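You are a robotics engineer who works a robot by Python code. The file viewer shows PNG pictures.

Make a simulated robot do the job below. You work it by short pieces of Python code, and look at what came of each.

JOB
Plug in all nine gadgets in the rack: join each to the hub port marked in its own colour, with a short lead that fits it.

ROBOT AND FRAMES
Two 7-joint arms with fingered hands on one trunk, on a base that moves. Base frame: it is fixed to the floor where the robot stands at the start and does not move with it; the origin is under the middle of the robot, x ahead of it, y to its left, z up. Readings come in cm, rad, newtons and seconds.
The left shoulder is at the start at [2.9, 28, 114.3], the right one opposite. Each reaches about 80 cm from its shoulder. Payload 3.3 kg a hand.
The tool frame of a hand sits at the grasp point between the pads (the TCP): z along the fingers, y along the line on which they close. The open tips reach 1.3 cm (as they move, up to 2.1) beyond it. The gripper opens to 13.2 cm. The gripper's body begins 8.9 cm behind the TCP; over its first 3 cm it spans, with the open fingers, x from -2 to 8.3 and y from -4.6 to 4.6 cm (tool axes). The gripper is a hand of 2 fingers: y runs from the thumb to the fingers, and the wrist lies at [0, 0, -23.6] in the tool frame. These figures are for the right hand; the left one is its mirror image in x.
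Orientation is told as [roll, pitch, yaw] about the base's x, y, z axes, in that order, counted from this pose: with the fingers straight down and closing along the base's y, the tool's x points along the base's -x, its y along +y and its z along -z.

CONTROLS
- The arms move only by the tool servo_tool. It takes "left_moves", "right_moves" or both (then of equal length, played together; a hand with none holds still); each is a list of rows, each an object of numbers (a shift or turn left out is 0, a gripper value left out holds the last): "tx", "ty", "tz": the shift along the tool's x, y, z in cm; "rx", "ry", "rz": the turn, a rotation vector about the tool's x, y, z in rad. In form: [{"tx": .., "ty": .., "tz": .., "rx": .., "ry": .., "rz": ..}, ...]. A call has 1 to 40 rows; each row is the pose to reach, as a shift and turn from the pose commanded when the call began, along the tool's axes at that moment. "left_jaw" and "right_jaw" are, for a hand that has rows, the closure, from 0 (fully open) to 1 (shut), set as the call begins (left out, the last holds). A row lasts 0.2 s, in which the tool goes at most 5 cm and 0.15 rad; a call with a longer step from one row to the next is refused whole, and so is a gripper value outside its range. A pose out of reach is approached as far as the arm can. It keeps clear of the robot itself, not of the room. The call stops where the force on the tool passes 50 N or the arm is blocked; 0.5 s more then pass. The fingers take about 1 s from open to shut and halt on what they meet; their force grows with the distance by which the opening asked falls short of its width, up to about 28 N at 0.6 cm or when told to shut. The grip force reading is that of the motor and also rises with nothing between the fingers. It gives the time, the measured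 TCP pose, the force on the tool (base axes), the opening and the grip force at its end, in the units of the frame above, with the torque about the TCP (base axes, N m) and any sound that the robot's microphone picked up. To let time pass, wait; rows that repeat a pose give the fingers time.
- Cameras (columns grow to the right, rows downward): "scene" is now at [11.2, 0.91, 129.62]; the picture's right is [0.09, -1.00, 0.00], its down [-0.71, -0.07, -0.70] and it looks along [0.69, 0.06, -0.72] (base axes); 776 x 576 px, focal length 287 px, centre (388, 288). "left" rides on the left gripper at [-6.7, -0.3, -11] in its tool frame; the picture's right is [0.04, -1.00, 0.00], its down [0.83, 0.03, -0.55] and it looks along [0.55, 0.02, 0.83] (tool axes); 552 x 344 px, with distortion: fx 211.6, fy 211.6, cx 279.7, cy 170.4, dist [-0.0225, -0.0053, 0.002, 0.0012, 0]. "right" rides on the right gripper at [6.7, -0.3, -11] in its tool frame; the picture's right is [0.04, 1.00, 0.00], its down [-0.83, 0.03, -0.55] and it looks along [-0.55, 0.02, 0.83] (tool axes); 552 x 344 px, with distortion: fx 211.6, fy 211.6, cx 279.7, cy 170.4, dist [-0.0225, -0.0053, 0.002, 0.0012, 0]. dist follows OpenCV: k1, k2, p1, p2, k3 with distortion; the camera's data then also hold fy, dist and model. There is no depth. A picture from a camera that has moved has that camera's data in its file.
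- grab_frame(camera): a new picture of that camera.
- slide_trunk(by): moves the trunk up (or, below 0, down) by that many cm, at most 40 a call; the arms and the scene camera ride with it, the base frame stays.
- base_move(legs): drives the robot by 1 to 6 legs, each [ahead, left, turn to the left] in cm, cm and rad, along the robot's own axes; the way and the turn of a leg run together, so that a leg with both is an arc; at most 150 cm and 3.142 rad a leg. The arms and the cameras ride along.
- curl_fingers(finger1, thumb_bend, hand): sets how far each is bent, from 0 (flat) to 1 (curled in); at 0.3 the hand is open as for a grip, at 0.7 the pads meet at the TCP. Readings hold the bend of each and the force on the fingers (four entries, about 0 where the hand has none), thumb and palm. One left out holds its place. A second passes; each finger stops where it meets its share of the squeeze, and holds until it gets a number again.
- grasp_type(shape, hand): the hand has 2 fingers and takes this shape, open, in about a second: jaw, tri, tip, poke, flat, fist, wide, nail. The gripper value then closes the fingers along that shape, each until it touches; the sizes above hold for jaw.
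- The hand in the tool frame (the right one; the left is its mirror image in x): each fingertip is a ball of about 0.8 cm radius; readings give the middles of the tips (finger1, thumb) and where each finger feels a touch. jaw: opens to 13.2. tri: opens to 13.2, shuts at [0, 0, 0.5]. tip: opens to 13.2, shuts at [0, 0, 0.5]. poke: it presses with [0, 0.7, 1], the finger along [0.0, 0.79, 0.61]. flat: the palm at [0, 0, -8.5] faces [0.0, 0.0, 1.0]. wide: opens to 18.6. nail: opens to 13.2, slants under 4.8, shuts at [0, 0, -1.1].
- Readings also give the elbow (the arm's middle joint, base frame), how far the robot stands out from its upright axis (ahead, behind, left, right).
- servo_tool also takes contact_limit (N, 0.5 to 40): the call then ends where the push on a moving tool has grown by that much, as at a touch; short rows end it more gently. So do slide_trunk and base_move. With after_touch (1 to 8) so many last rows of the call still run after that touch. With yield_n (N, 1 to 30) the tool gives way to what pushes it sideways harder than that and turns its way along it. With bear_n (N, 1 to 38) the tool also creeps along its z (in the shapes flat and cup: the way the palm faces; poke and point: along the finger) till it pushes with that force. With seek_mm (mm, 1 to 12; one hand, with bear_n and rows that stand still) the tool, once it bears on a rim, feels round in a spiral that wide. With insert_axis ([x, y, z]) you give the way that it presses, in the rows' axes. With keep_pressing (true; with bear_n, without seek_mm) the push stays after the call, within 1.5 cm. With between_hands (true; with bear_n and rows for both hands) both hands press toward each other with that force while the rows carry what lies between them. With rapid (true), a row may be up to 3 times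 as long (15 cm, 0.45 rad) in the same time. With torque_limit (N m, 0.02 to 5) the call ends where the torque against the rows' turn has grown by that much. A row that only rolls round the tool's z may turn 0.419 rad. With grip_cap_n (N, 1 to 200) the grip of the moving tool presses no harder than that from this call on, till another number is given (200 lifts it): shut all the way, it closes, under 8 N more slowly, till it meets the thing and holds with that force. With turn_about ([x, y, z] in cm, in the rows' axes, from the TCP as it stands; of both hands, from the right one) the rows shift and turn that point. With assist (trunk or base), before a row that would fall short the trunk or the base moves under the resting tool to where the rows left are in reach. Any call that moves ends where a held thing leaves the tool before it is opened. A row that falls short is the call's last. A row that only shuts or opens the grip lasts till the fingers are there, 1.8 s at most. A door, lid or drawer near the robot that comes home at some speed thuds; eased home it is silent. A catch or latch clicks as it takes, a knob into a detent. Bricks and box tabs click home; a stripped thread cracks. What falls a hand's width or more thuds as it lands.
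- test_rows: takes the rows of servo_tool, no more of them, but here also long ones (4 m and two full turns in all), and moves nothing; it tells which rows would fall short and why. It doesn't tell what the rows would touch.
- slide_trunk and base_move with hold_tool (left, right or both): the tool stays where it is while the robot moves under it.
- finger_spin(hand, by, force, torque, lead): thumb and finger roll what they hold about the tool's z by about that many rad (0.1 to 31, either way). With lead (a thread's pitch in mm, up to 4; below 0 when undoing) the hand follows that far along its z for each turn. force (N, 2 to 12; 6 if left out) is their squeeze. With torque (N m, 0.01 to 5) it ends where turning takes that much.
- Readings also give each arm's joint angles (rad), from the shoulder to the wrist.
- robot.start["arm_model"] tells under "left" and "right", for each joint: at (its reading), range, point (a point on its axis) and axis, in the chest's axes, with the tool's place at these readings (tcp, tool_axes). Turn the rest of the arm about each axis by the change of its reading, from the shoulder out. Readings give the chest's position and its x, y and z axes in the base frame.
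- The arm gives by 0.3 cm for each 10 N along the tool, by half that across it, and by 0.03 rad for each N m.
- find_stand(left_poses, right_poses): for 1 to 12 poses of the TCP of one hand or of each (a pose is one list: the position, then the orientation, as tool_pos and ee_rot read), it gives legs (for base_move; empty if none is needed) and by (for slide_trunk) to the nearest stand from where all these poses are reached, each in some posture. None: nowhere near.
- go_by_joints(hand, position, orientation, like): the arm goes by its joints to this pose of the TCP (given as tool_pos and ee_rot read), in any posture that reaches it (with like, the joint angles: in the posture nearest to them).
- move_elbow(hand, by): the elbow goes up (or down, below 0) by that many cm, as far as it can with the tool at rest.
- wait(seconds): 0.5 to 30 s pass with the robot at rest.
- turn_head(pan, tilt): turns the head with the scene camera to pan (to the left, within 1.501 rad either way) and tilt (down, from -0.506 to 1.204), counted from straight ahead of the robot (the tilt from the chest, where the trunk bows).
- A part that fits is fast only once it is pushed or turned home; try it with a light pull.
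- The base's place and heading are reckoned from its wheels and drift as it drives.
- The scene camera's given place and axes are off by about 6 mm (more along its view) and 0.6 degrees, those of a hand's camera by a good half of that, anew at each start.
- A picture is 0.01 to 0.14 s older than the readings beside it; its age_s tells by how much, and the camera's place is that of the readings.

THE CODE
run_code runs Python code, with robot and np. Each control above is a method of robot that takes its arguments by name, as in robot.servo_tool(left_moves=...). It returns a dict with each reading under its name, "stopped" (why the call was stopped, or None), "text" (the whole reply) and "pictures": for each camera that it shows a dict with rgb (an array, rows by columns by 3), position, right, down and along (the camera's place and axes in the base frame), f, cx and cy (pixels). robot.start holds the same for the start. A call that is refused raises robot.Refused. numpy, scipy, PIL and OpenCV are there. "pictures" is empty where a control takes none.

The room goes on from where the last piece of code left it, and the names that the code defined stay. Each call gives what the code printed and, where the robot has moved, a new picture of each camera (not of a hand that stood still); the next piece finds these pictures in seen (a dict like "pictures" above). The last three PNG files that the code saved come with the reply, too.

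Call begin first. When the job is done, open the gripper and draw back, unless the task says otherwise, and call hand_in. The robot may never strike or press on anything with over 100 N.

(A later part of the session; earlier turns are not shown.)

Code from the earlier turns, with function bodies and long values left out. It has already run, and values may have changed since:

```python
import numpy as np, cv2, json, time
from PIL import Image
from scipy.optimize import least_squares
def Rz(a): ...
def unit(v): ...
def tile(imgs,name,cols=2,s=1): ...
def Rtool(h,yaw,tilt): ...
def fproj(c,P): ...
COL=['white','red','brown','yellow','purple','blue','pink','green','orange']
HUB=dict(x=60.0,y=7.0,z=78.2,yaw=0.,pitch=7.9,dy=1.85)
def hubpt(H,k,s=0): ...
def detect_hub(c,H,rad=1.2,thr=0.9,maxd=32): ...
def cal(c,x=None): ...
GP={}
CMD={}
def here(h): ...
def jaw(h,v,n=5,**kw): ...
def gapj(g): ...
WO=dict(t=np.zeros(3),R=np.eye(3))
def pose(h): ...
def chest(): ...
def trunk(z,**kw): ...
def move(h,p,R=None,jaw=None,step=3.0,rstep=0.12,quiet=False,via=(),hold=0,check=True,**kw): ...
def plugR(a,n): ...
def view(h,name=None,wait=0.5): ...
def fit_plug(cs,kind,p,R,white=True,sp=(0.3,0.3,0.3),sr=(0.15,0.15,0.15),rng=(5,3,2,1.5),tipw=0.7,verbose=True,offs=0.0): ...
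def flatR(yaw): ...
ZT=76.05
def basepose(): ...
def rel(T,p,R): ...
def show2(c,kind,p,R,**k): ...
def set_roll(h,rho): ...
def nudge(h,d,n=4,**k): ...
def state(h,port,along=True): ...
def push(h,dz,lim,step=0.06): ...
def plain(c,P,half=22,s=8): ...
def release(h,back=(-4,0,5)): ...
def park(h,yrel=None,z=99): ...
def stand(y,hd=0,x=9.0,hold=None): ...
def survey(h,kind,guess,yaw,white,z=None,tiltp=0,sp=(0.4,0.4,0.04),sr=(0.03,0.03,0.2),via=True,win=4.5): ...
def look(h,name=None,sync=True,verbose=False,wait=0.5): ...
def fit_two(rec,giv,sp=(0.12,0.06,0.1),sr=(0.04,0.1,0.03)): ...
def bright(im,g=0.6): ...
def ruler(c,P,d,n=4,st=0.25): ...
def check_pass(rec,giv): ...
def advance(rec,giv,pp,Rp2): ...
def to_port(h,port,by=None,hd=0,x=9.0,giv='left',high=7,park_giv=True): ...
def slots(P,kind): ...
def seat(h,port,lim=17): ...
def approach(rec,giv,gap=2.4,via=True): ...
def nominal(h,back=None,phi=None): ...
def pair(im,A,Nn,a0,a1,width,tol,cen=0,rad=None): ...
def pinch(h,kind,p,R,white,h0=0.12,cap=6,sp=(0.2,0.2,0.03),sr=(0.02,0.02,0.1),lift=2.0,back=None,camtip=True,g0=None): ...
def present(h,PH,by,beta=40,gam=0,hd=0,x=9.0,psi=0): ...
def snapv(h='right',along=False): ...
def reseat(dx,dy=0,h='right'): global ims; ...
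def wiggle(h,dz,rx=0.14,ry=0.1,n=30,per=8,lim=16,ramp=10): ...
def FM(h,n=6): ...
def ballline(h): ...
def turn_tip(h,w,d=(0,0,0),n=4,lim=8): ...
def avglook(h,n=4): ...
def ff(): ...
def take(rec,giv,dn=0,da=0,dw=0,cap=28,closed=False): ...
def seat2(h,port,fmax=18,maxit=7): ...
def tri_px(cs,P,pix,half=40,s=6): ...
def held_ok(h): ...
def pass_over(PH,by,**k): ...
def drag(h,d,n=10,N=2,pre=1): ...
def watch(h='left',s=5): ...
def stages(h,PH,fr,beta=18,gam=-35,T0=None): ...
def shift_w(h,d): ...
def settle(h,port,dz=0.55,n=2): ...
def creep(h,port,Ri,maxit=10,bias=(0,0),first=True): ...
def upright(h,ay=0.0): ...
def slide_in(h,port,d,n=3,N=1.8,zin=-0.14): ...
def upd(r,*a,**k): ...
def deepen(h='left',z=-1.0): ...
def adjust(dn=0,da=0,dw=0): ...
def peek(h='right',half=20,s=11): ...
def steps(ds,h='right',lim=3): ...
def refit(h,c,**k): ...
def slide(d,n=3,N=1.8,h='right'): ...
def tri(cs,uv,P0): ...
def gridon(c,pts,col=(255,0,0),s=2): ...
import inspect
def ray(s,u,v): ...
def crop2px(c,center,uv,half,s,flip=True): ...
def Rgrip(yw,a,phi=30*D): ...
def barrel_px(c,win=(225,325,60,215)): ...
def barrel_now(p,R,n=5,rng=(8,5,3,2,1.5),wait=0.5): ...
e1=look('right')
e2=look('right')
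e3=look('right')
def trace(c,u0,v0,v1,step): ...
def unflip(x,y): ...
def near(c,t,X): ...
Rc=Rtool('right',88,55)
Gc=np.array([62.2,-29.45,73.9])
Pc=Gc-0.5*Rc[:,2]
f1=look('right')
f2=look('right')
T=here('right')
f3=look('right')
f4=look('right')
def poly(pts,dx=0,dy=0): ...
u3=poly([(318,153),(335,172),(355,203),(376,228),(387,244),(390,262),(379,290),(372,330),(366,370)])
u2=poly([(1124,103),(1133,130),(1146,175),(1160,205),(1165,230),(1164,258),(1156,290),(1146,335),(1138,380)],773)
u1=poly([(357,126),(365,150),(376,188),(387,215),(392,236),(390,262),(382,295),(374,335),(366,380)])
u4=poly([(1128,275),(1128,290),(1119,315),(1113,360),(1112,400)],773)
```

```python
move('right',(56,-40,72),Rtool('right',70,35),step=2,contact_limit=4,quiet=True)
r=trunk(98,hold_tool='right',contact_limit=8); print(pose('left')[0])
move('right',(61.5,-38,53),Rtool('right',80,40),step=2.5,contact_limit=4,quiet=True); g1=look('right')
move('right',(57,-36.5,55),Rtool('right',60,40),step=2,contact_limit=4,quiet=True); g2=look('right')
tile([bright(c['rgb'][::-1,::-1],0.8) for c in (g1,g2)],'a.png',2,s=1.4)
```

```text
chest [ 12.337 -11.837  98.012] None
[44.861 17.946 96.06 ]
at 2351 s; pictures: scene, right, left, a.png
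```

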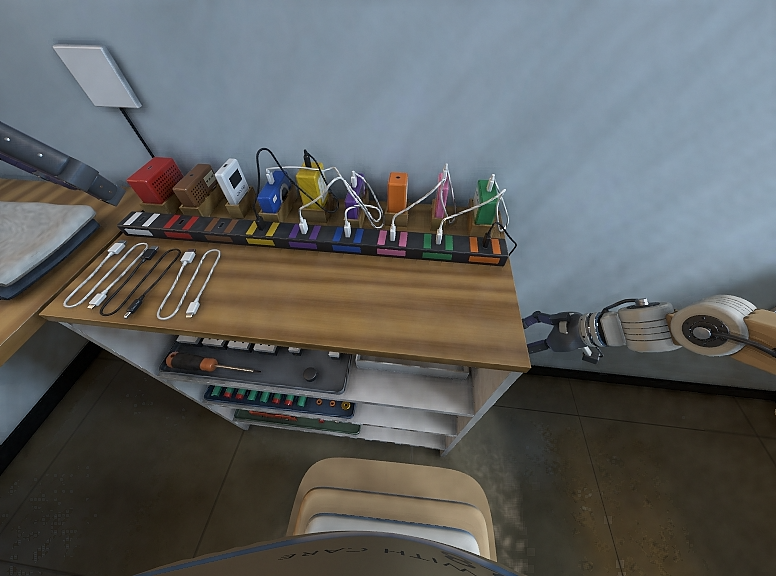

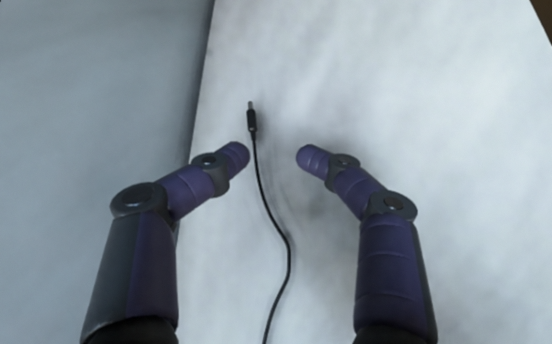

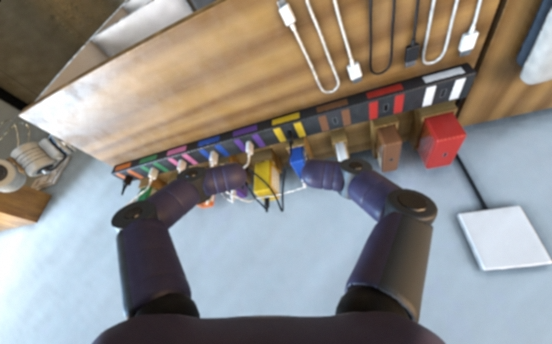

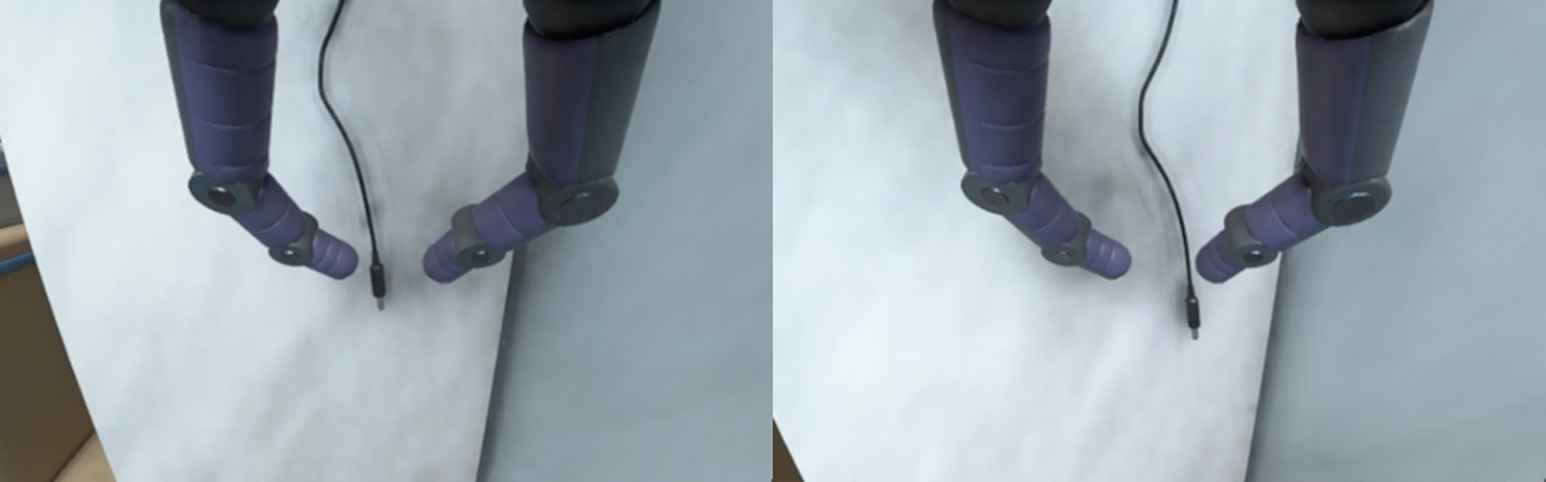

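```python
Pt,e1_=tri([g1,g2],[unflip(381,307),unflip(1195-773,337)],[62,-31,47]); Pr,e2_=tri([g1,g2],[unflip(377,267),unflip(1192-773,300)],[62,-31,50]); print(Pt,e1_,Pr,e2_)
a=unit(Pt-Pr); pb,Rb_=fit_plug([g1,g2],'B',Pt-0.9*a,plugR(a,(1,0,0)),False,sp=(1,1,1),sr=(0.01,0.3,0.3),rng=(4,3,2,1.5),offs=0.04)
w1=trace(g1,*[int(round(a)) for a in unflip(374,240)],330,1); w2=trace(g2,*[int(round(a)) for a in unflip(1189-773,275)],330,1)
for z in np.arange(52,62,1.):
    s_=least_squares(lambda v:[near(c,t,np.array([v[0],v[1],z])) for c,t in((g1,w1),(g2,w2))],[62,-31.]); print(z,s_.x)
```

```text
[ 62.531 -31.663  46.612] 0.39733492631545175 [ 62.265 -31.365  49.433] 0.1944149212583568
fit B p [ 62.43  -31.507  47.43 ] a [ 0.11  -0.095 -0.989] n [0.994 0.012 0.109] d [ 0.065  0.069 -0.023 -0.    -0.017  0.009] pts [70, 63] rms 0.27 offs [ 0.022 -0.017 -0.013]
52.0 [ 61.862 -31.165]
53.0 [ 61.663 -31.17 ]
54.0 [ 61.454 -31.142]
55.0 [ 61.24  -30.998]
56.0 [ 60.962 -30.839]
57.0 [ 60.615 -30.599]
58.0 [ 60.127 -30.366]
59.0 [ 59.536 -30.015]
60.0 [ 59.031 -29.711]
61.0 [ 58.964 -29.635]
at 2351 s; pictures: none, as the robot has not moved
```

```python
Rc=Rtool('right',88,35); Gc=np.array([62.0,-30.2,51.2]); Pc=Gc-0.5*Rc[:,2]
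move('right',Pc+[0,-3.5,0.5],Rc,step=1.5,contact_limit=3,quiet=True)
r=move('right',Pc,Rc,step=0.5,contact_limit=1.5)
if r['stopped']: nudge('right',np.array([0,-0.12,0]))
h1=look('right'); ff()
jaw('right',1.0,n=6,grip_cap_n=8,quiet=True); ff()
h2=look('right')
tile([bright(c['rgb'][::-1,::-1],0.8) for c in (h1,h2)],'a.png',2,s=1.4)
```

```text
right pos [ 61.71 -30.79  51.62] rot [ 0.001 -0.608  1.529] F [0.0, -0.6, 0.8] gap 2.66 grip 0.0 q [ 1.38  0.27 -2.03  0.55 -0.62  0.78 -0.92] | stop: stopped in row 8 (right hand): the force on the tool changed by as much as was asked; the commanded pose now lies on the row's line, as far along as the tool got
right 2.64 [0.1, 0.0, 0.0, 0.0, 0.1, 0.1] None [[-0.02, 2.08, 0.47], [0.02, -2.08, 0.54]]
left 3.13 [0.0, 0.0, 0.0, 0.1, 0.1, 0.0] None [[-0.02, 2.37, -1.07], [0.03, -2.47, -1.18]]
right 0.0 [0.0, 0.0, 0.1, 0.1, 0.0, 0.0] None [[0.08, 0.57, 0.76], [-0.02, -0.39, 0.61]]
left 3.13 [0.1, 0.0, 0.0, 0.1, 0.1, 0.0] None [[-0.02, 2.37, -1.07], [0.03, -2.47, -1.18]]
at 2362 s; pictures: scene, right, a.png
```

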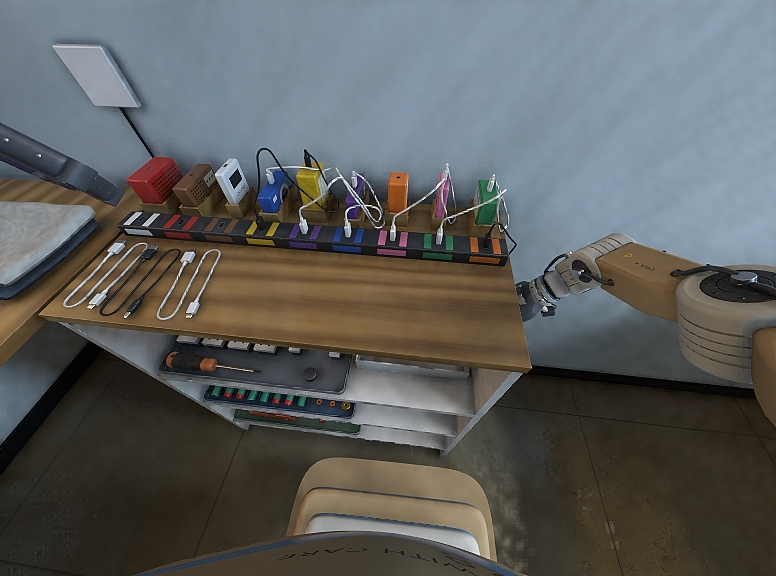

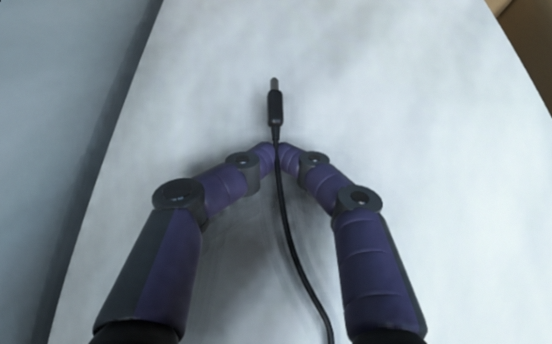

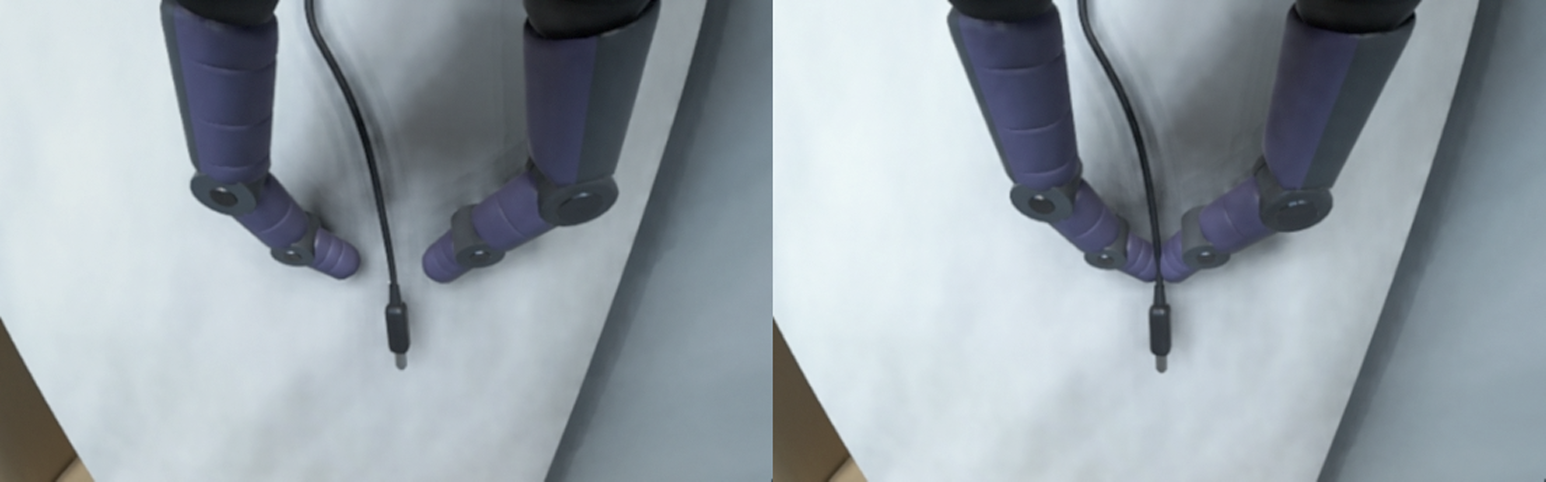

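```python
move('right',(61.5,-34,53),None,step=0.8,contact_limit=2.5,quiet=True); k1=look('right')
move('right',(60.5,-36,62),None,step=1.0,contact_limit=2.5,quiet=True); k2=look('right')
tile([bright(c['rgb'][::-1,::-1],0.8) for c in (k1,k2)],'a.png',2,s=1.4)
```

```text
at 2370 s; pictures: scene, right, a.png
```

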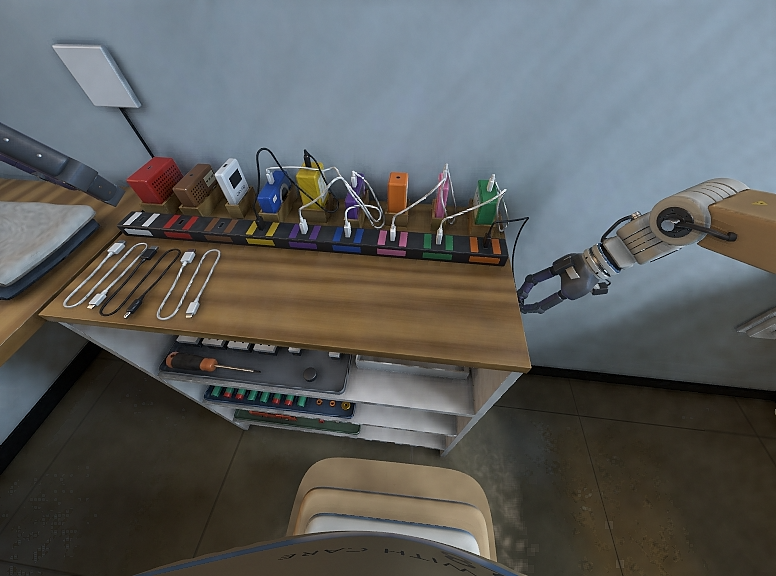

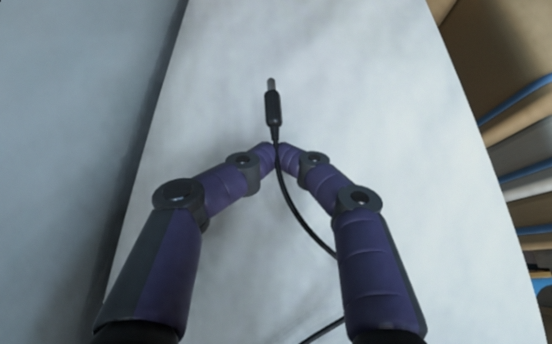

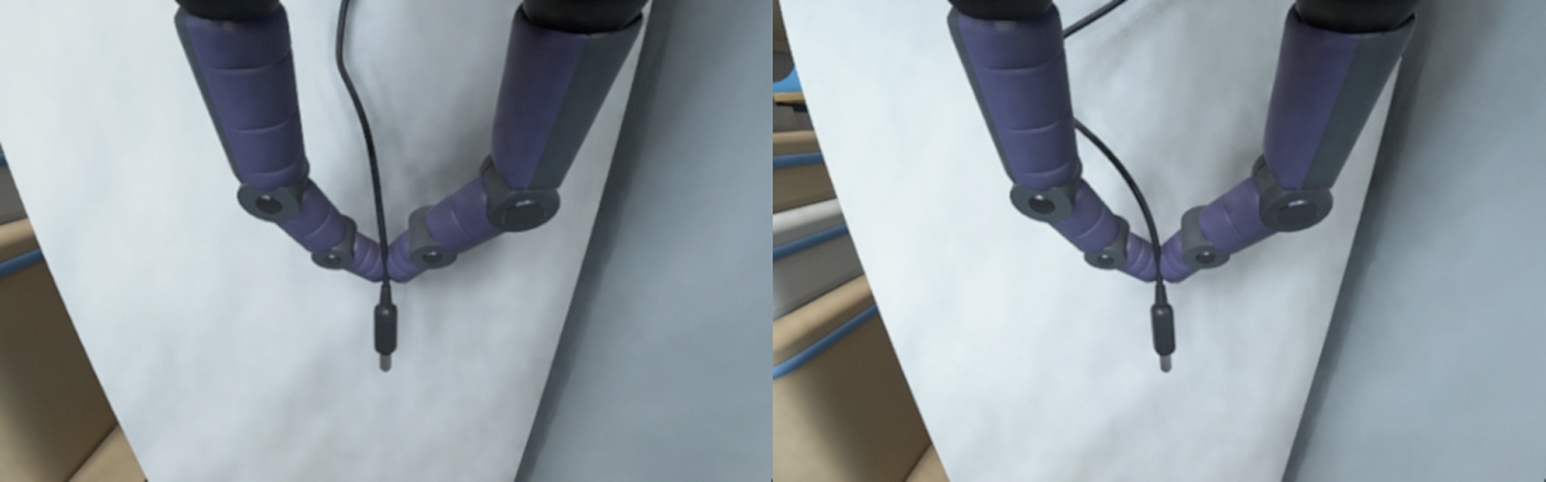

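```python
move('right',(56,-42,71),Rtool('right',72,30),step=1.0,rstep=0.06,contact_limit=2.5,quiet=True); k1=look('right')
r=trunk(108,hold_tool='right',contact_limit=8)
move('right',(49,-41,82),Rtool('right',50,20),step=1.0,rstep=0.06,contact_limit=2.5,quiet=True); k2=look('right')
tile([bright(c['rgb'][::-1,::-1],0.8) for c in (k1,k2)],'a.png',2,s=1.4)
```

```text
chest [ 11.018 -11.847 108.012] None
at 2388 s; pictures: scene, right, left, a.png
```

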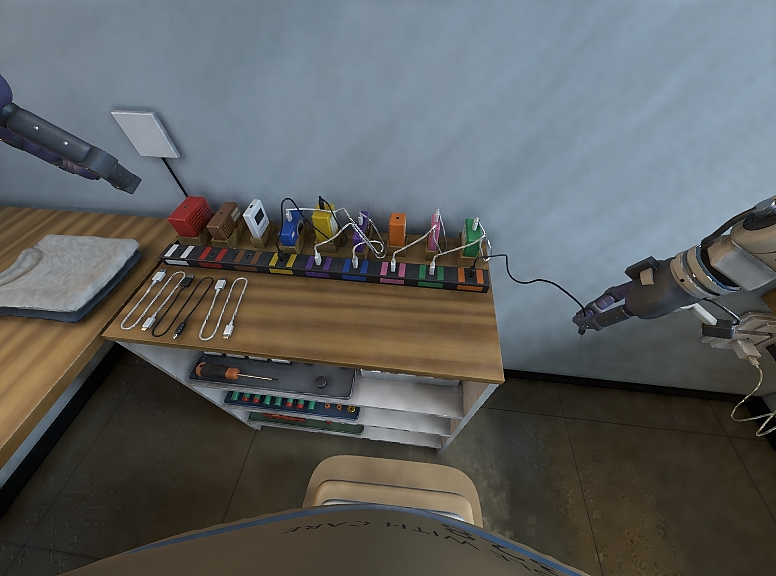

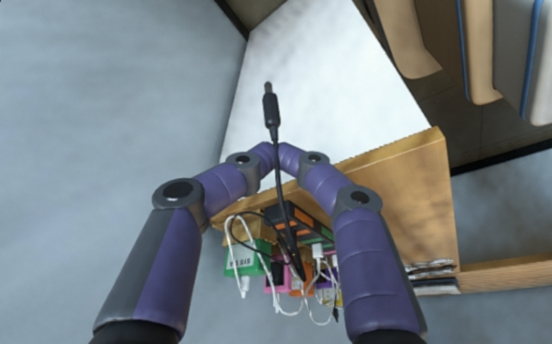

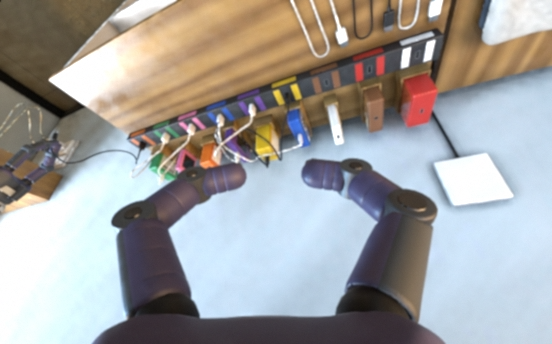

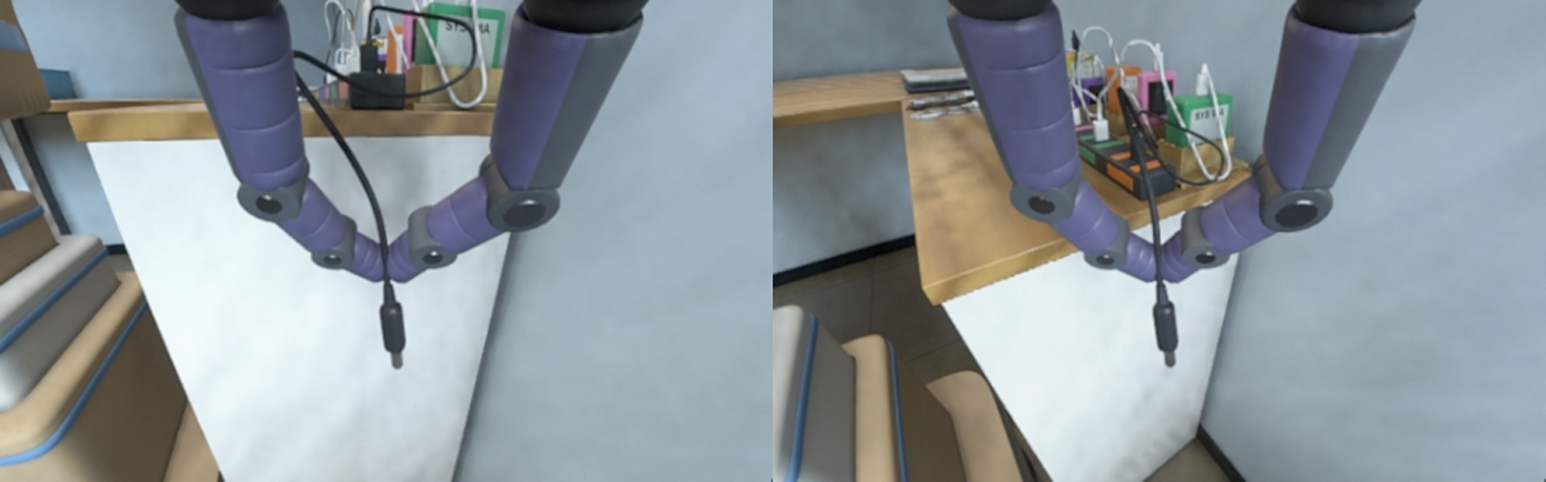

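```python
move('right',(44,-37,89),Rtool('right',35,12),step=1.0,rstep=0.06,contact_limit=2.5,quiet=True)
r=trunk(115.5,hold_tool='right',contact_limit=8)
move('right',(43,-22,90),Rtool('right',10,5),step=1.0,rstep=0.06,contact_limit=2.5,quiet=True); k1=look('right')
move('right',(46,-8,86),Rtool('right',-10,0),step=1.0,rstep=0.06,contact_limit=2.5,quiet=True); k2=look('right'); print(k1['nm'],k1['shift'],k2['nm'],k2['shift'])
tile([bright(c['rgb'][::-1,::-1],0.8) for c in (k1,k2)],'a.png',2,s=1.4)
```

```text
chest [ 10.307 -11.706 115.212] None
Traceback (most recent call last):
  File "code256", line 4, in <module>
    move('right',(46,-8,86),Rtool('right',-10,0),step=1.0,rstep=0.06,contact_limit=2.5,quiet=True); k2=look('right'); print(k1['nm'],k1['shift'],k2['nm'],k2['shift'])
    ~~~~^^^^^^^^^^^^^^^^^^^^^^^^^^^^^^^^^^^^^^^^^^^^^^^^^^^^^^^^^^^^^^^^^^^^^^^^^^^^^^^^^^^^^^^^^^
  File "code31", line 9, in move
    if not t.startswith('every row'): raise Short(t)
                                      ^^^^^^^^^^^^^^
Short: right hand would fall short: row 13, 14, 15 (row 13: the arm would meet the robot's body; short by 0.5 cm and 0.017 rad; the last pose is in reach with the trunk moved by -35.0 cm; with assist the robot looks for a place from which the rows are in reach)
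right fingertips at the last pose, as now bent (base frame): [[46.6, -8.7, 85.3], [46.5, -9.7, 85.5]]
at 2405 s; pictures: scene, right, left
```

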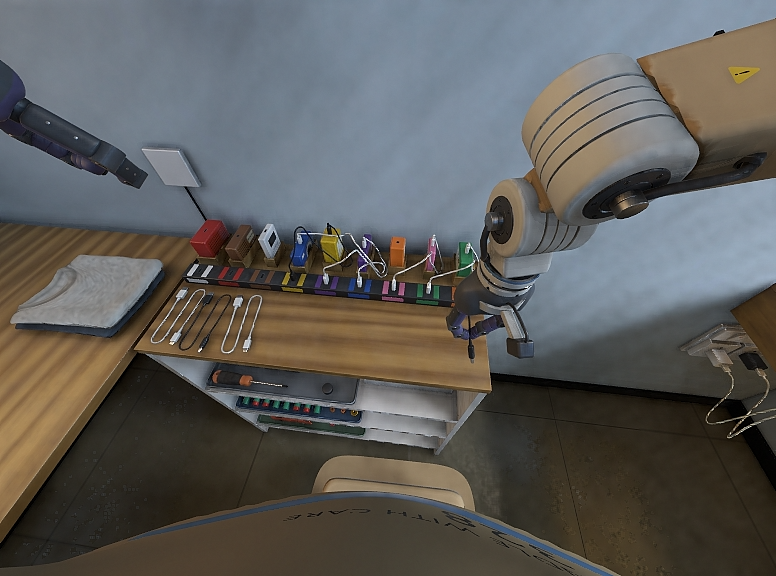

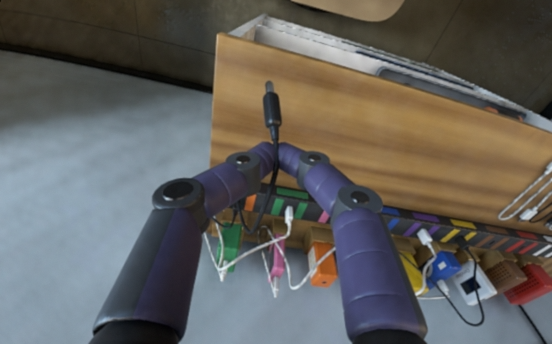

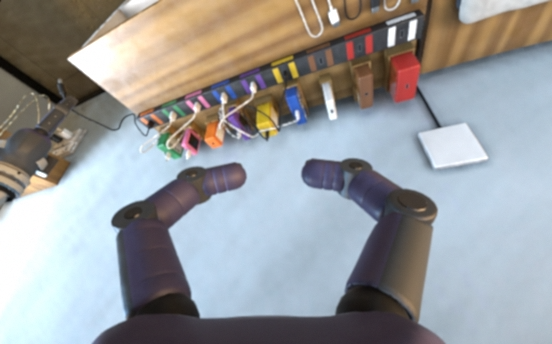

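```python
stand(-1,hold='right')
move('right',(47,-8,86),Rtool('right',-10,0),step=1.0,rstep=0.06,contact_limit=2.5,quiet=True); k2=look('right'); print(k2['nm'],k2['shift'])
k2=look('right'); print(k2['nm'],k2['shift'])
T=k2['T']; a=T[1]@np.array([0.5,0,0.866]); p0=T[0]+T[1]@np.array([0.4,0,0.3])+3.9*a
pb,Rb_=fit_plug([k2],'B',p0,plugR(a,(0,1,0)),False,sp=(1,1,1),sr=(0.01,0.3,0.3),rng=(8,5,3,2,1.5))
print(rel(T,pb,Rb_))
tile([bright(k2['rgb'][::-1,::-1],0.8),show2(k2,'B',pb,Rb_,s=5,half=34)],'a.png',2,s=1.4)
```

```text
base [ 8.972 -1.404 -0.01 ] None
1 [-0.137  0.264 -0.165]
0 [0. 0. 0.]
fit B p [43.863 -7.571 83.277] a [-0.546 -0.006 -0.838] n [-0.005  1.    -0.004] d [-0.449  1.15  -0.022  0.001  0.094  0.061] pts [94] rms 0.22 offs 
(array([ 3.108, -0.191,  2.722]), array([[ 0.537,  0.825,  0.176],
       [-0.102, -0.143,  0.984],
       [ 0.837, -0.547,  0.007]]))
at 2416 s; pictures: scene, right, left, a.png
```

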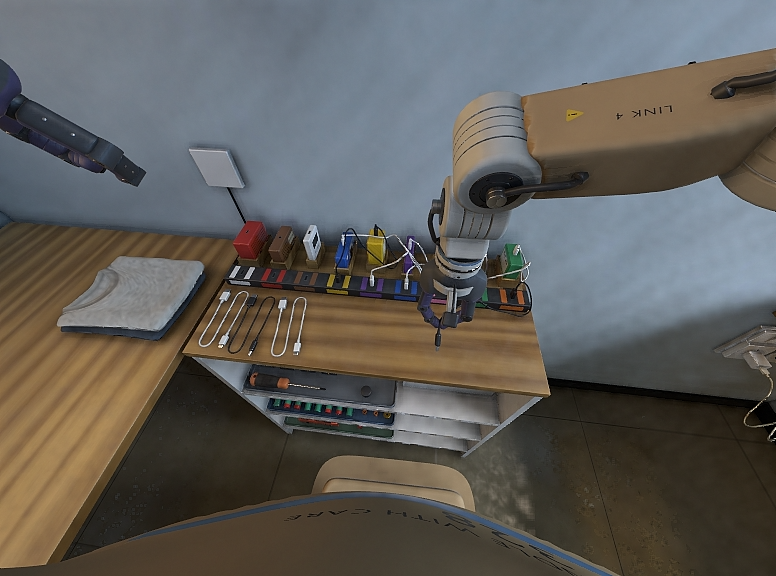

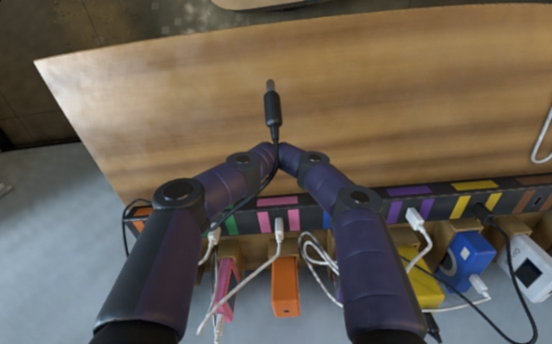

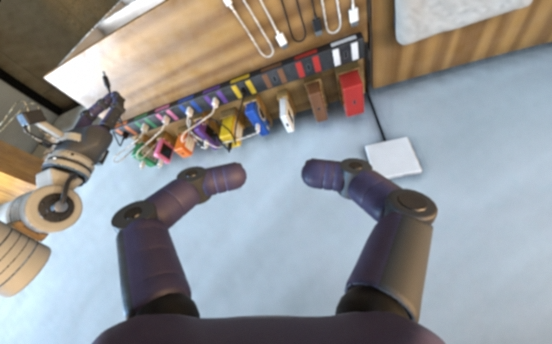

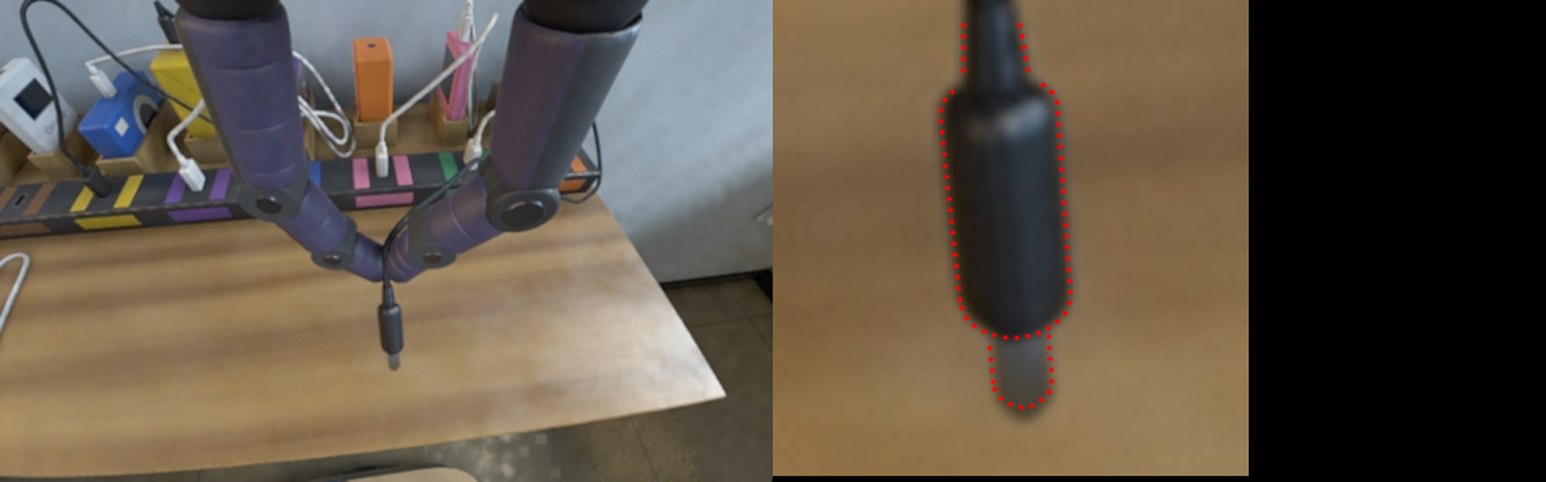

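```python
Rd=Rtool('right',-10,-10)
move('right',(49,-8,80.5),Rd,step=0.8,rstep=0.05,contact_limit=2.5,quiet=True)
move('right',(50.3,-8.2,77.9),Rd,step=0.3,contact_limit=2); k1=look('right')
jaw('right',gapj(2.6),n=5,quiet=True); upd(robot.wait(seconds=1)); k2=look('right')
tile([bright(c['rgb'][::-1,::-1],0.8) for c in (k1,k2)],'a.png',2,s=1.4)
```

```text
right pos [50.35 -8.22 77.84] rot [ 0.001  0.173 -0.174] F [-0.4, -0.8, -0.4] gap 0.0 grip 7.5 q [ 1.68 -0.17 -2.15  0.99 -1.13  0.54  1.38] | stop: None
at 2428 s; pictures: scene, right, a.png
```

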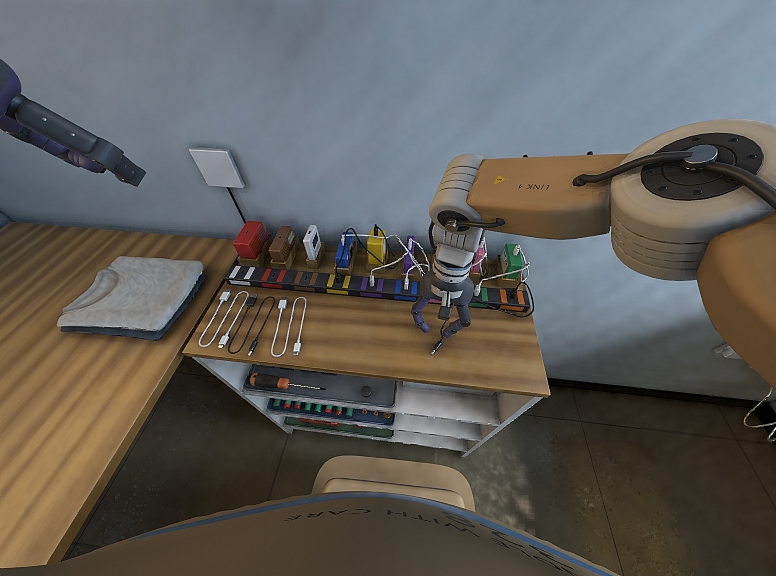

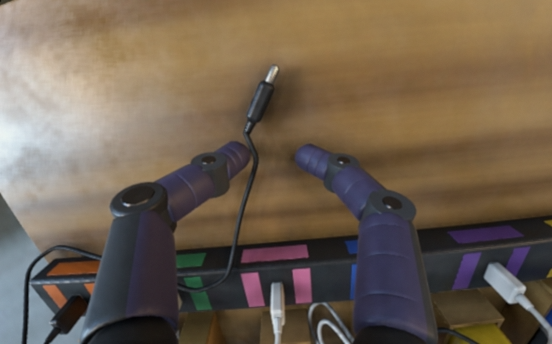

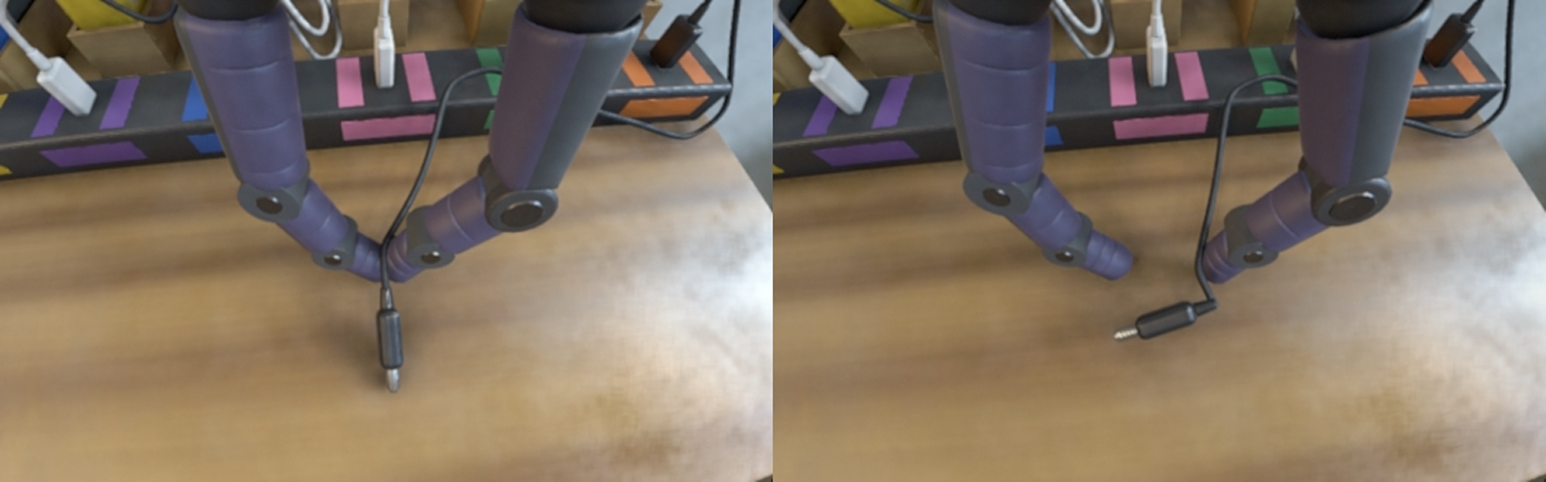

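```python
jaw('right',gapj(5.5),n=5,quiet=True); upd(robot.wait(seconds=1)); k1=look('right')
T=here('right'); move('right',T[0]+[0,-1.5,0],None,step=0.3,contact_limit=2,quiet=True); upd(robot.wait(seconds=1)); k2=look('right')
tile([bright(c['rgb'][::-1,::-1],0.8) for c in (k1,k2)],'a.png',2,s=1.4)
```

```text
at 2438 s; pictures: scene, right, a.png
```

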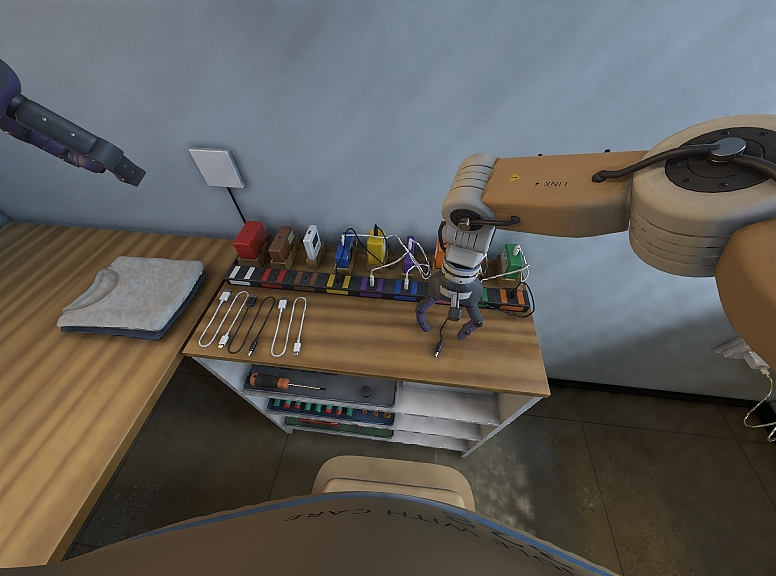

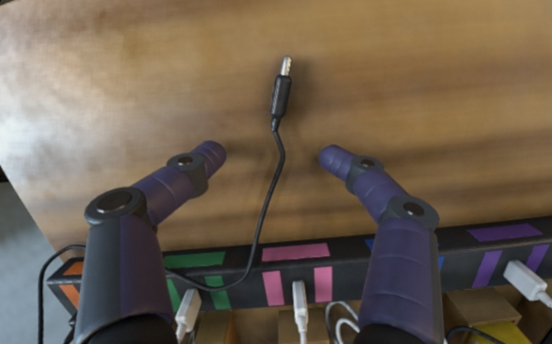

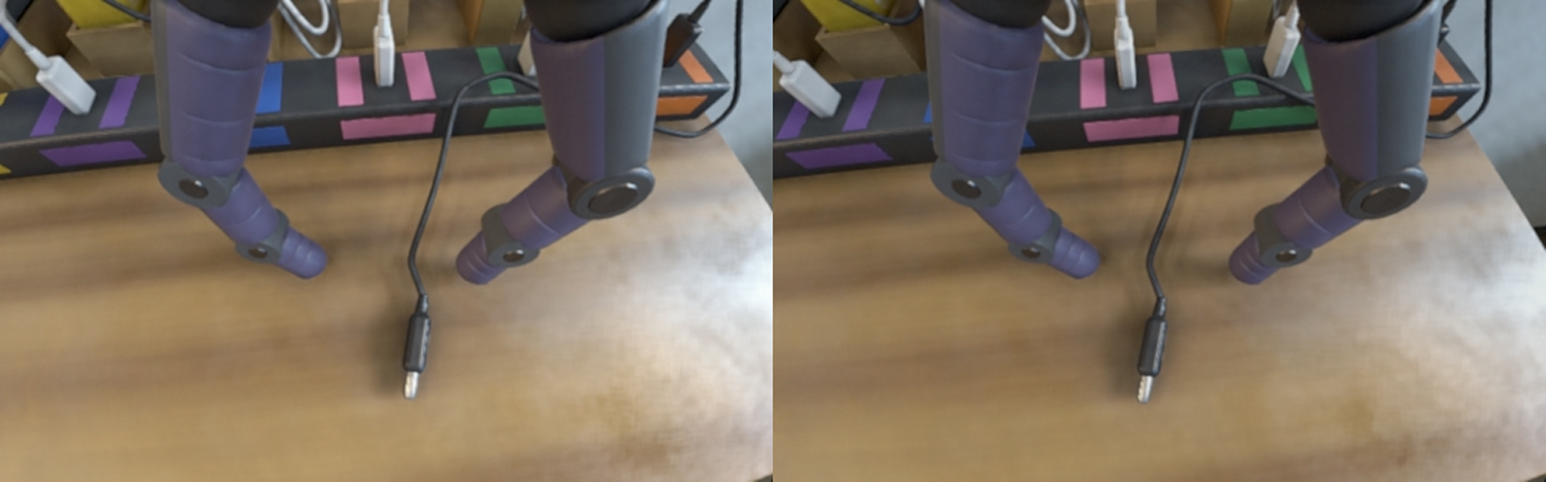

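```python
c=k2; pb,Rb_=fit_plug([c],'B',np.array([45.5,-8.7,ZT+0.475]),flatR(172),False,sp=(1,1,0.03),sr=(0.01,0.03,0.3),rng=(8,5,3,2,1.5))
T=here('right'); move('right',T[0]+[-1,0,12],None,step=1.5,contact_limit=3,quiet=True)
move('right',(52,-12,95),Rtool('right',0,25),quiet=True); c=look('right'); print(c['nm'],c['shift'])
park('right'); park('left'); stand(-18)
```

```text
fit B p [45.572 -8.489 76.524] a [-0.992  0.126  0.006] n [ 0.006 -0.001  1.   ] d [-0.042 -0.219 -0.001 -0.    -0.006  0.013] pts [57] rms 0.27 offs 
0 [0. 0. 0.]
base [  9.022 -18.492  -0.012] None
at 2452 s; pictures: scene, right, left
```

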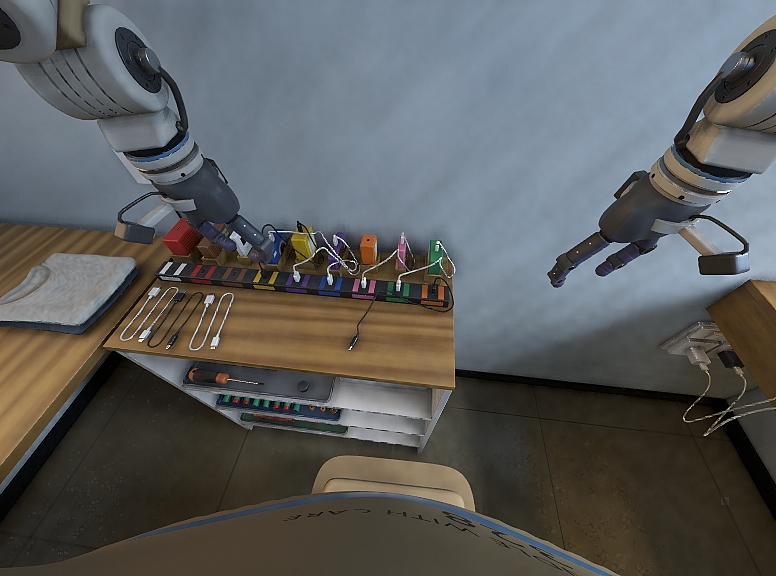

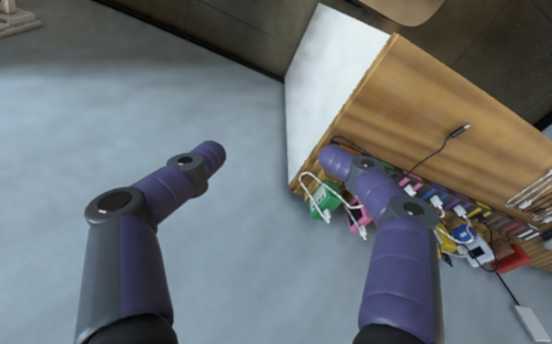

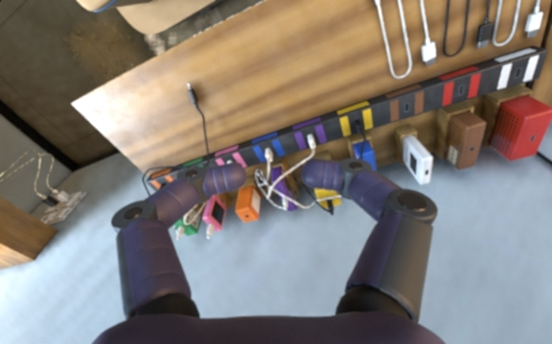

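```python
move('left',(49,-5,90),Rtool('left',0,8),quiet=True)
c=view('left'); d=cal(c)
for rad in (0.7,1.2,1.8):
    ob=detect_hub(d,HUB,rad=rad,thr=0.95,maxd=30); print(rad,[(o[0],o[1],np.round(o[2]-fproj(d,hubpt(HUB,o[0],o[1]))[0],1)) for o in ob])
im=np.ascontiguousarray(cv2.resize(c['rgb'],None,fx=2.5,fy=2.5,interpolation=cv2.INTER_CUBIC))
for k in range(9):
    for s_ in (-1,0,1):
        try: w=fproj(d,hubpt(HUB,k,s_))[0]; cv2.circle(im,tuple(int(x) for x in w*2.5+0.75),3,(0,255,0),-1)
        except Exception as e: pass
Image.fromarray(im[::-1,::-1]).save('a.png')
```

```text
0.7 []
1.2 []
1.8 []
at 2454 s; pictures: scene, left, a.png
```

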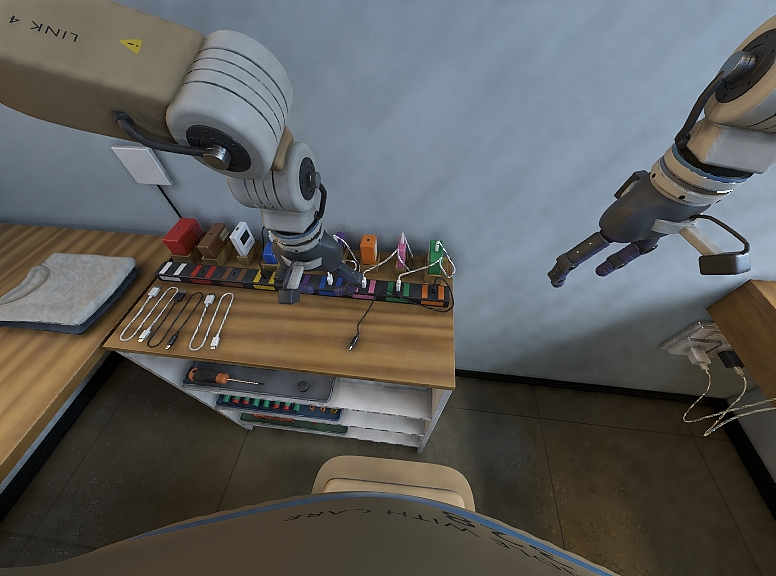

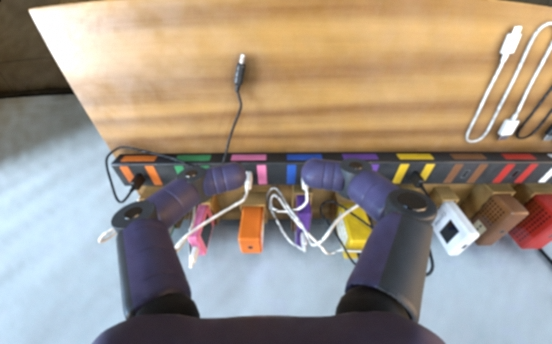

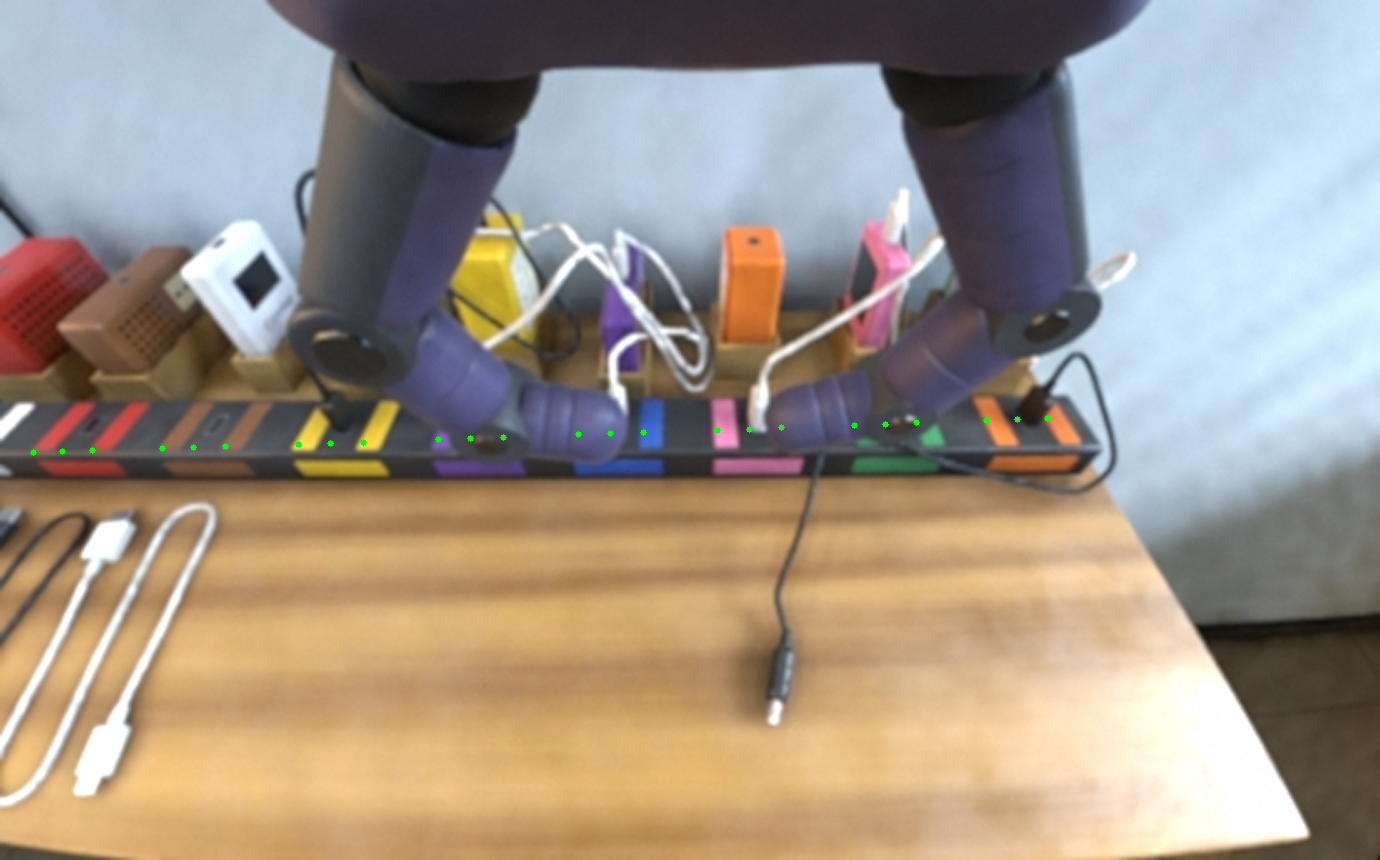

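```python
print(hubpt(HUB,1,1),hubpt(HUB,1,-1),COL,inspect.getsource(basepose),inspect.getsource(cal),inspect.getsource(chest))
def uf(x,y): return np.array([(1379-x-0.75)/2.5,(859-y-0.75)/2.5])
pk=[(1,1,(68,426)),(1,-1,(120,426)),(2,1,(187,426)),(2,-1,(243,425)),(3,-1,(377,424)),(5,-1,(652,423)),(6,1,(724,423)),(8,1,(997,421)),(8,-1,(1058,421))]
P=np.array([hubpt(HUB,k,s_) for k,s_,_ in pk]+[GP['orange']]); U=np.array([uf(*u) for _,_,u in pk]+[uf(753,241)])
def fit_yaw(ds,Ps,Us):
    o=ds[0]['position']
    f=lambda v:np.concatenate([(fproj(d,(P-o-[v[0],v[1],0])@Rz(v[2])+o)-U).ravel() for d,P,U in zip(ds,Ps,Us)])
    s_=least_squares(f,np.zeros(3),loss='soft_l1'); return s_.x,o,np.abs(s_.fun).max()
v,o,res=fit_yaw([d],[P],[U]); print(v,res)
```

```text
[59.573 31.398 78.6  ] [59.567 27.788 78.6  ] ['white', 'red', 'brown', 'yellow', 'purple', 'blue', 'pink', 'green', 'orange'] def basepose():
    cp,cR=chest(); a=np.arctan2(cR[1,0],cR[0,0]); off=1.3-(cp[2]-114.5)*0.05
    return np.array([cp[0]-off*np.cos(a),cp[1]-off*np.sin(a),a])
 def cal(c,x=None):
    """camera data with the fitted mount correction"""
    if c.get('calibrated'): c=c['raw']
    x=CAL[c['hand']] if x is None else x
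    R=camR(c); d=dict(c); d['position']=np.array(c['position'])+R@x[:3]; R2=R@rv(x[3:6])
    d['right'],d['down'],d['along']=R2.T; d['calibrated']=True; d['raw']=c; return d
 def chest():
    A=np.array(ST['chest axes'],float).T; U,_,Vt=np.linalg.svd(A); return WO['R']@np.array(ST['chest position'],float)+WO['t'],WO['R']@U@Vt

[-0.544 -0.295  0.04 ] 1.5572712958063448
at 2454 s; pictures: none, as the robot has not moved
```

```python
def apply_yaw(v,o):
    WO['t']=Rz(v[2])@(WO['t']-o)+o+[v[0],v[1],0]; WO['R']=Rz(v[2])@WO['R']; CMD.clear()
apply_yaw(v,o)
def reloc(h,rad=0.8,n=2):
    ds=[];Ps=[];Us=[]
    for i in range(n):
        d=cal(view(h)); ob=detect_hub(d,HUB,rad=rad,thr=0.93,maxd=34)
        if len(ob)>=3: ds.append(d); Ps.append(np.array([hubpt(HUB,k,s_) for k,s_,*_ in ob])); Us.append(np.array([a[2] for a in ob]))
    if not ds: print('no marks'); return
    v,o,res=fit_yaw(ds,Ps,Us); span=np.ptp(np.concatenate(Ps)[:,1]); print('reloc',[len(p) for p in Ps],'span',span,v,res)
    if span>15: apply_yaw(v,o)
reloc('left'); print(basepose())
```

```text
no marks
[  9.091 -20.      0.028]
at 2455 s; pictures: scene
```

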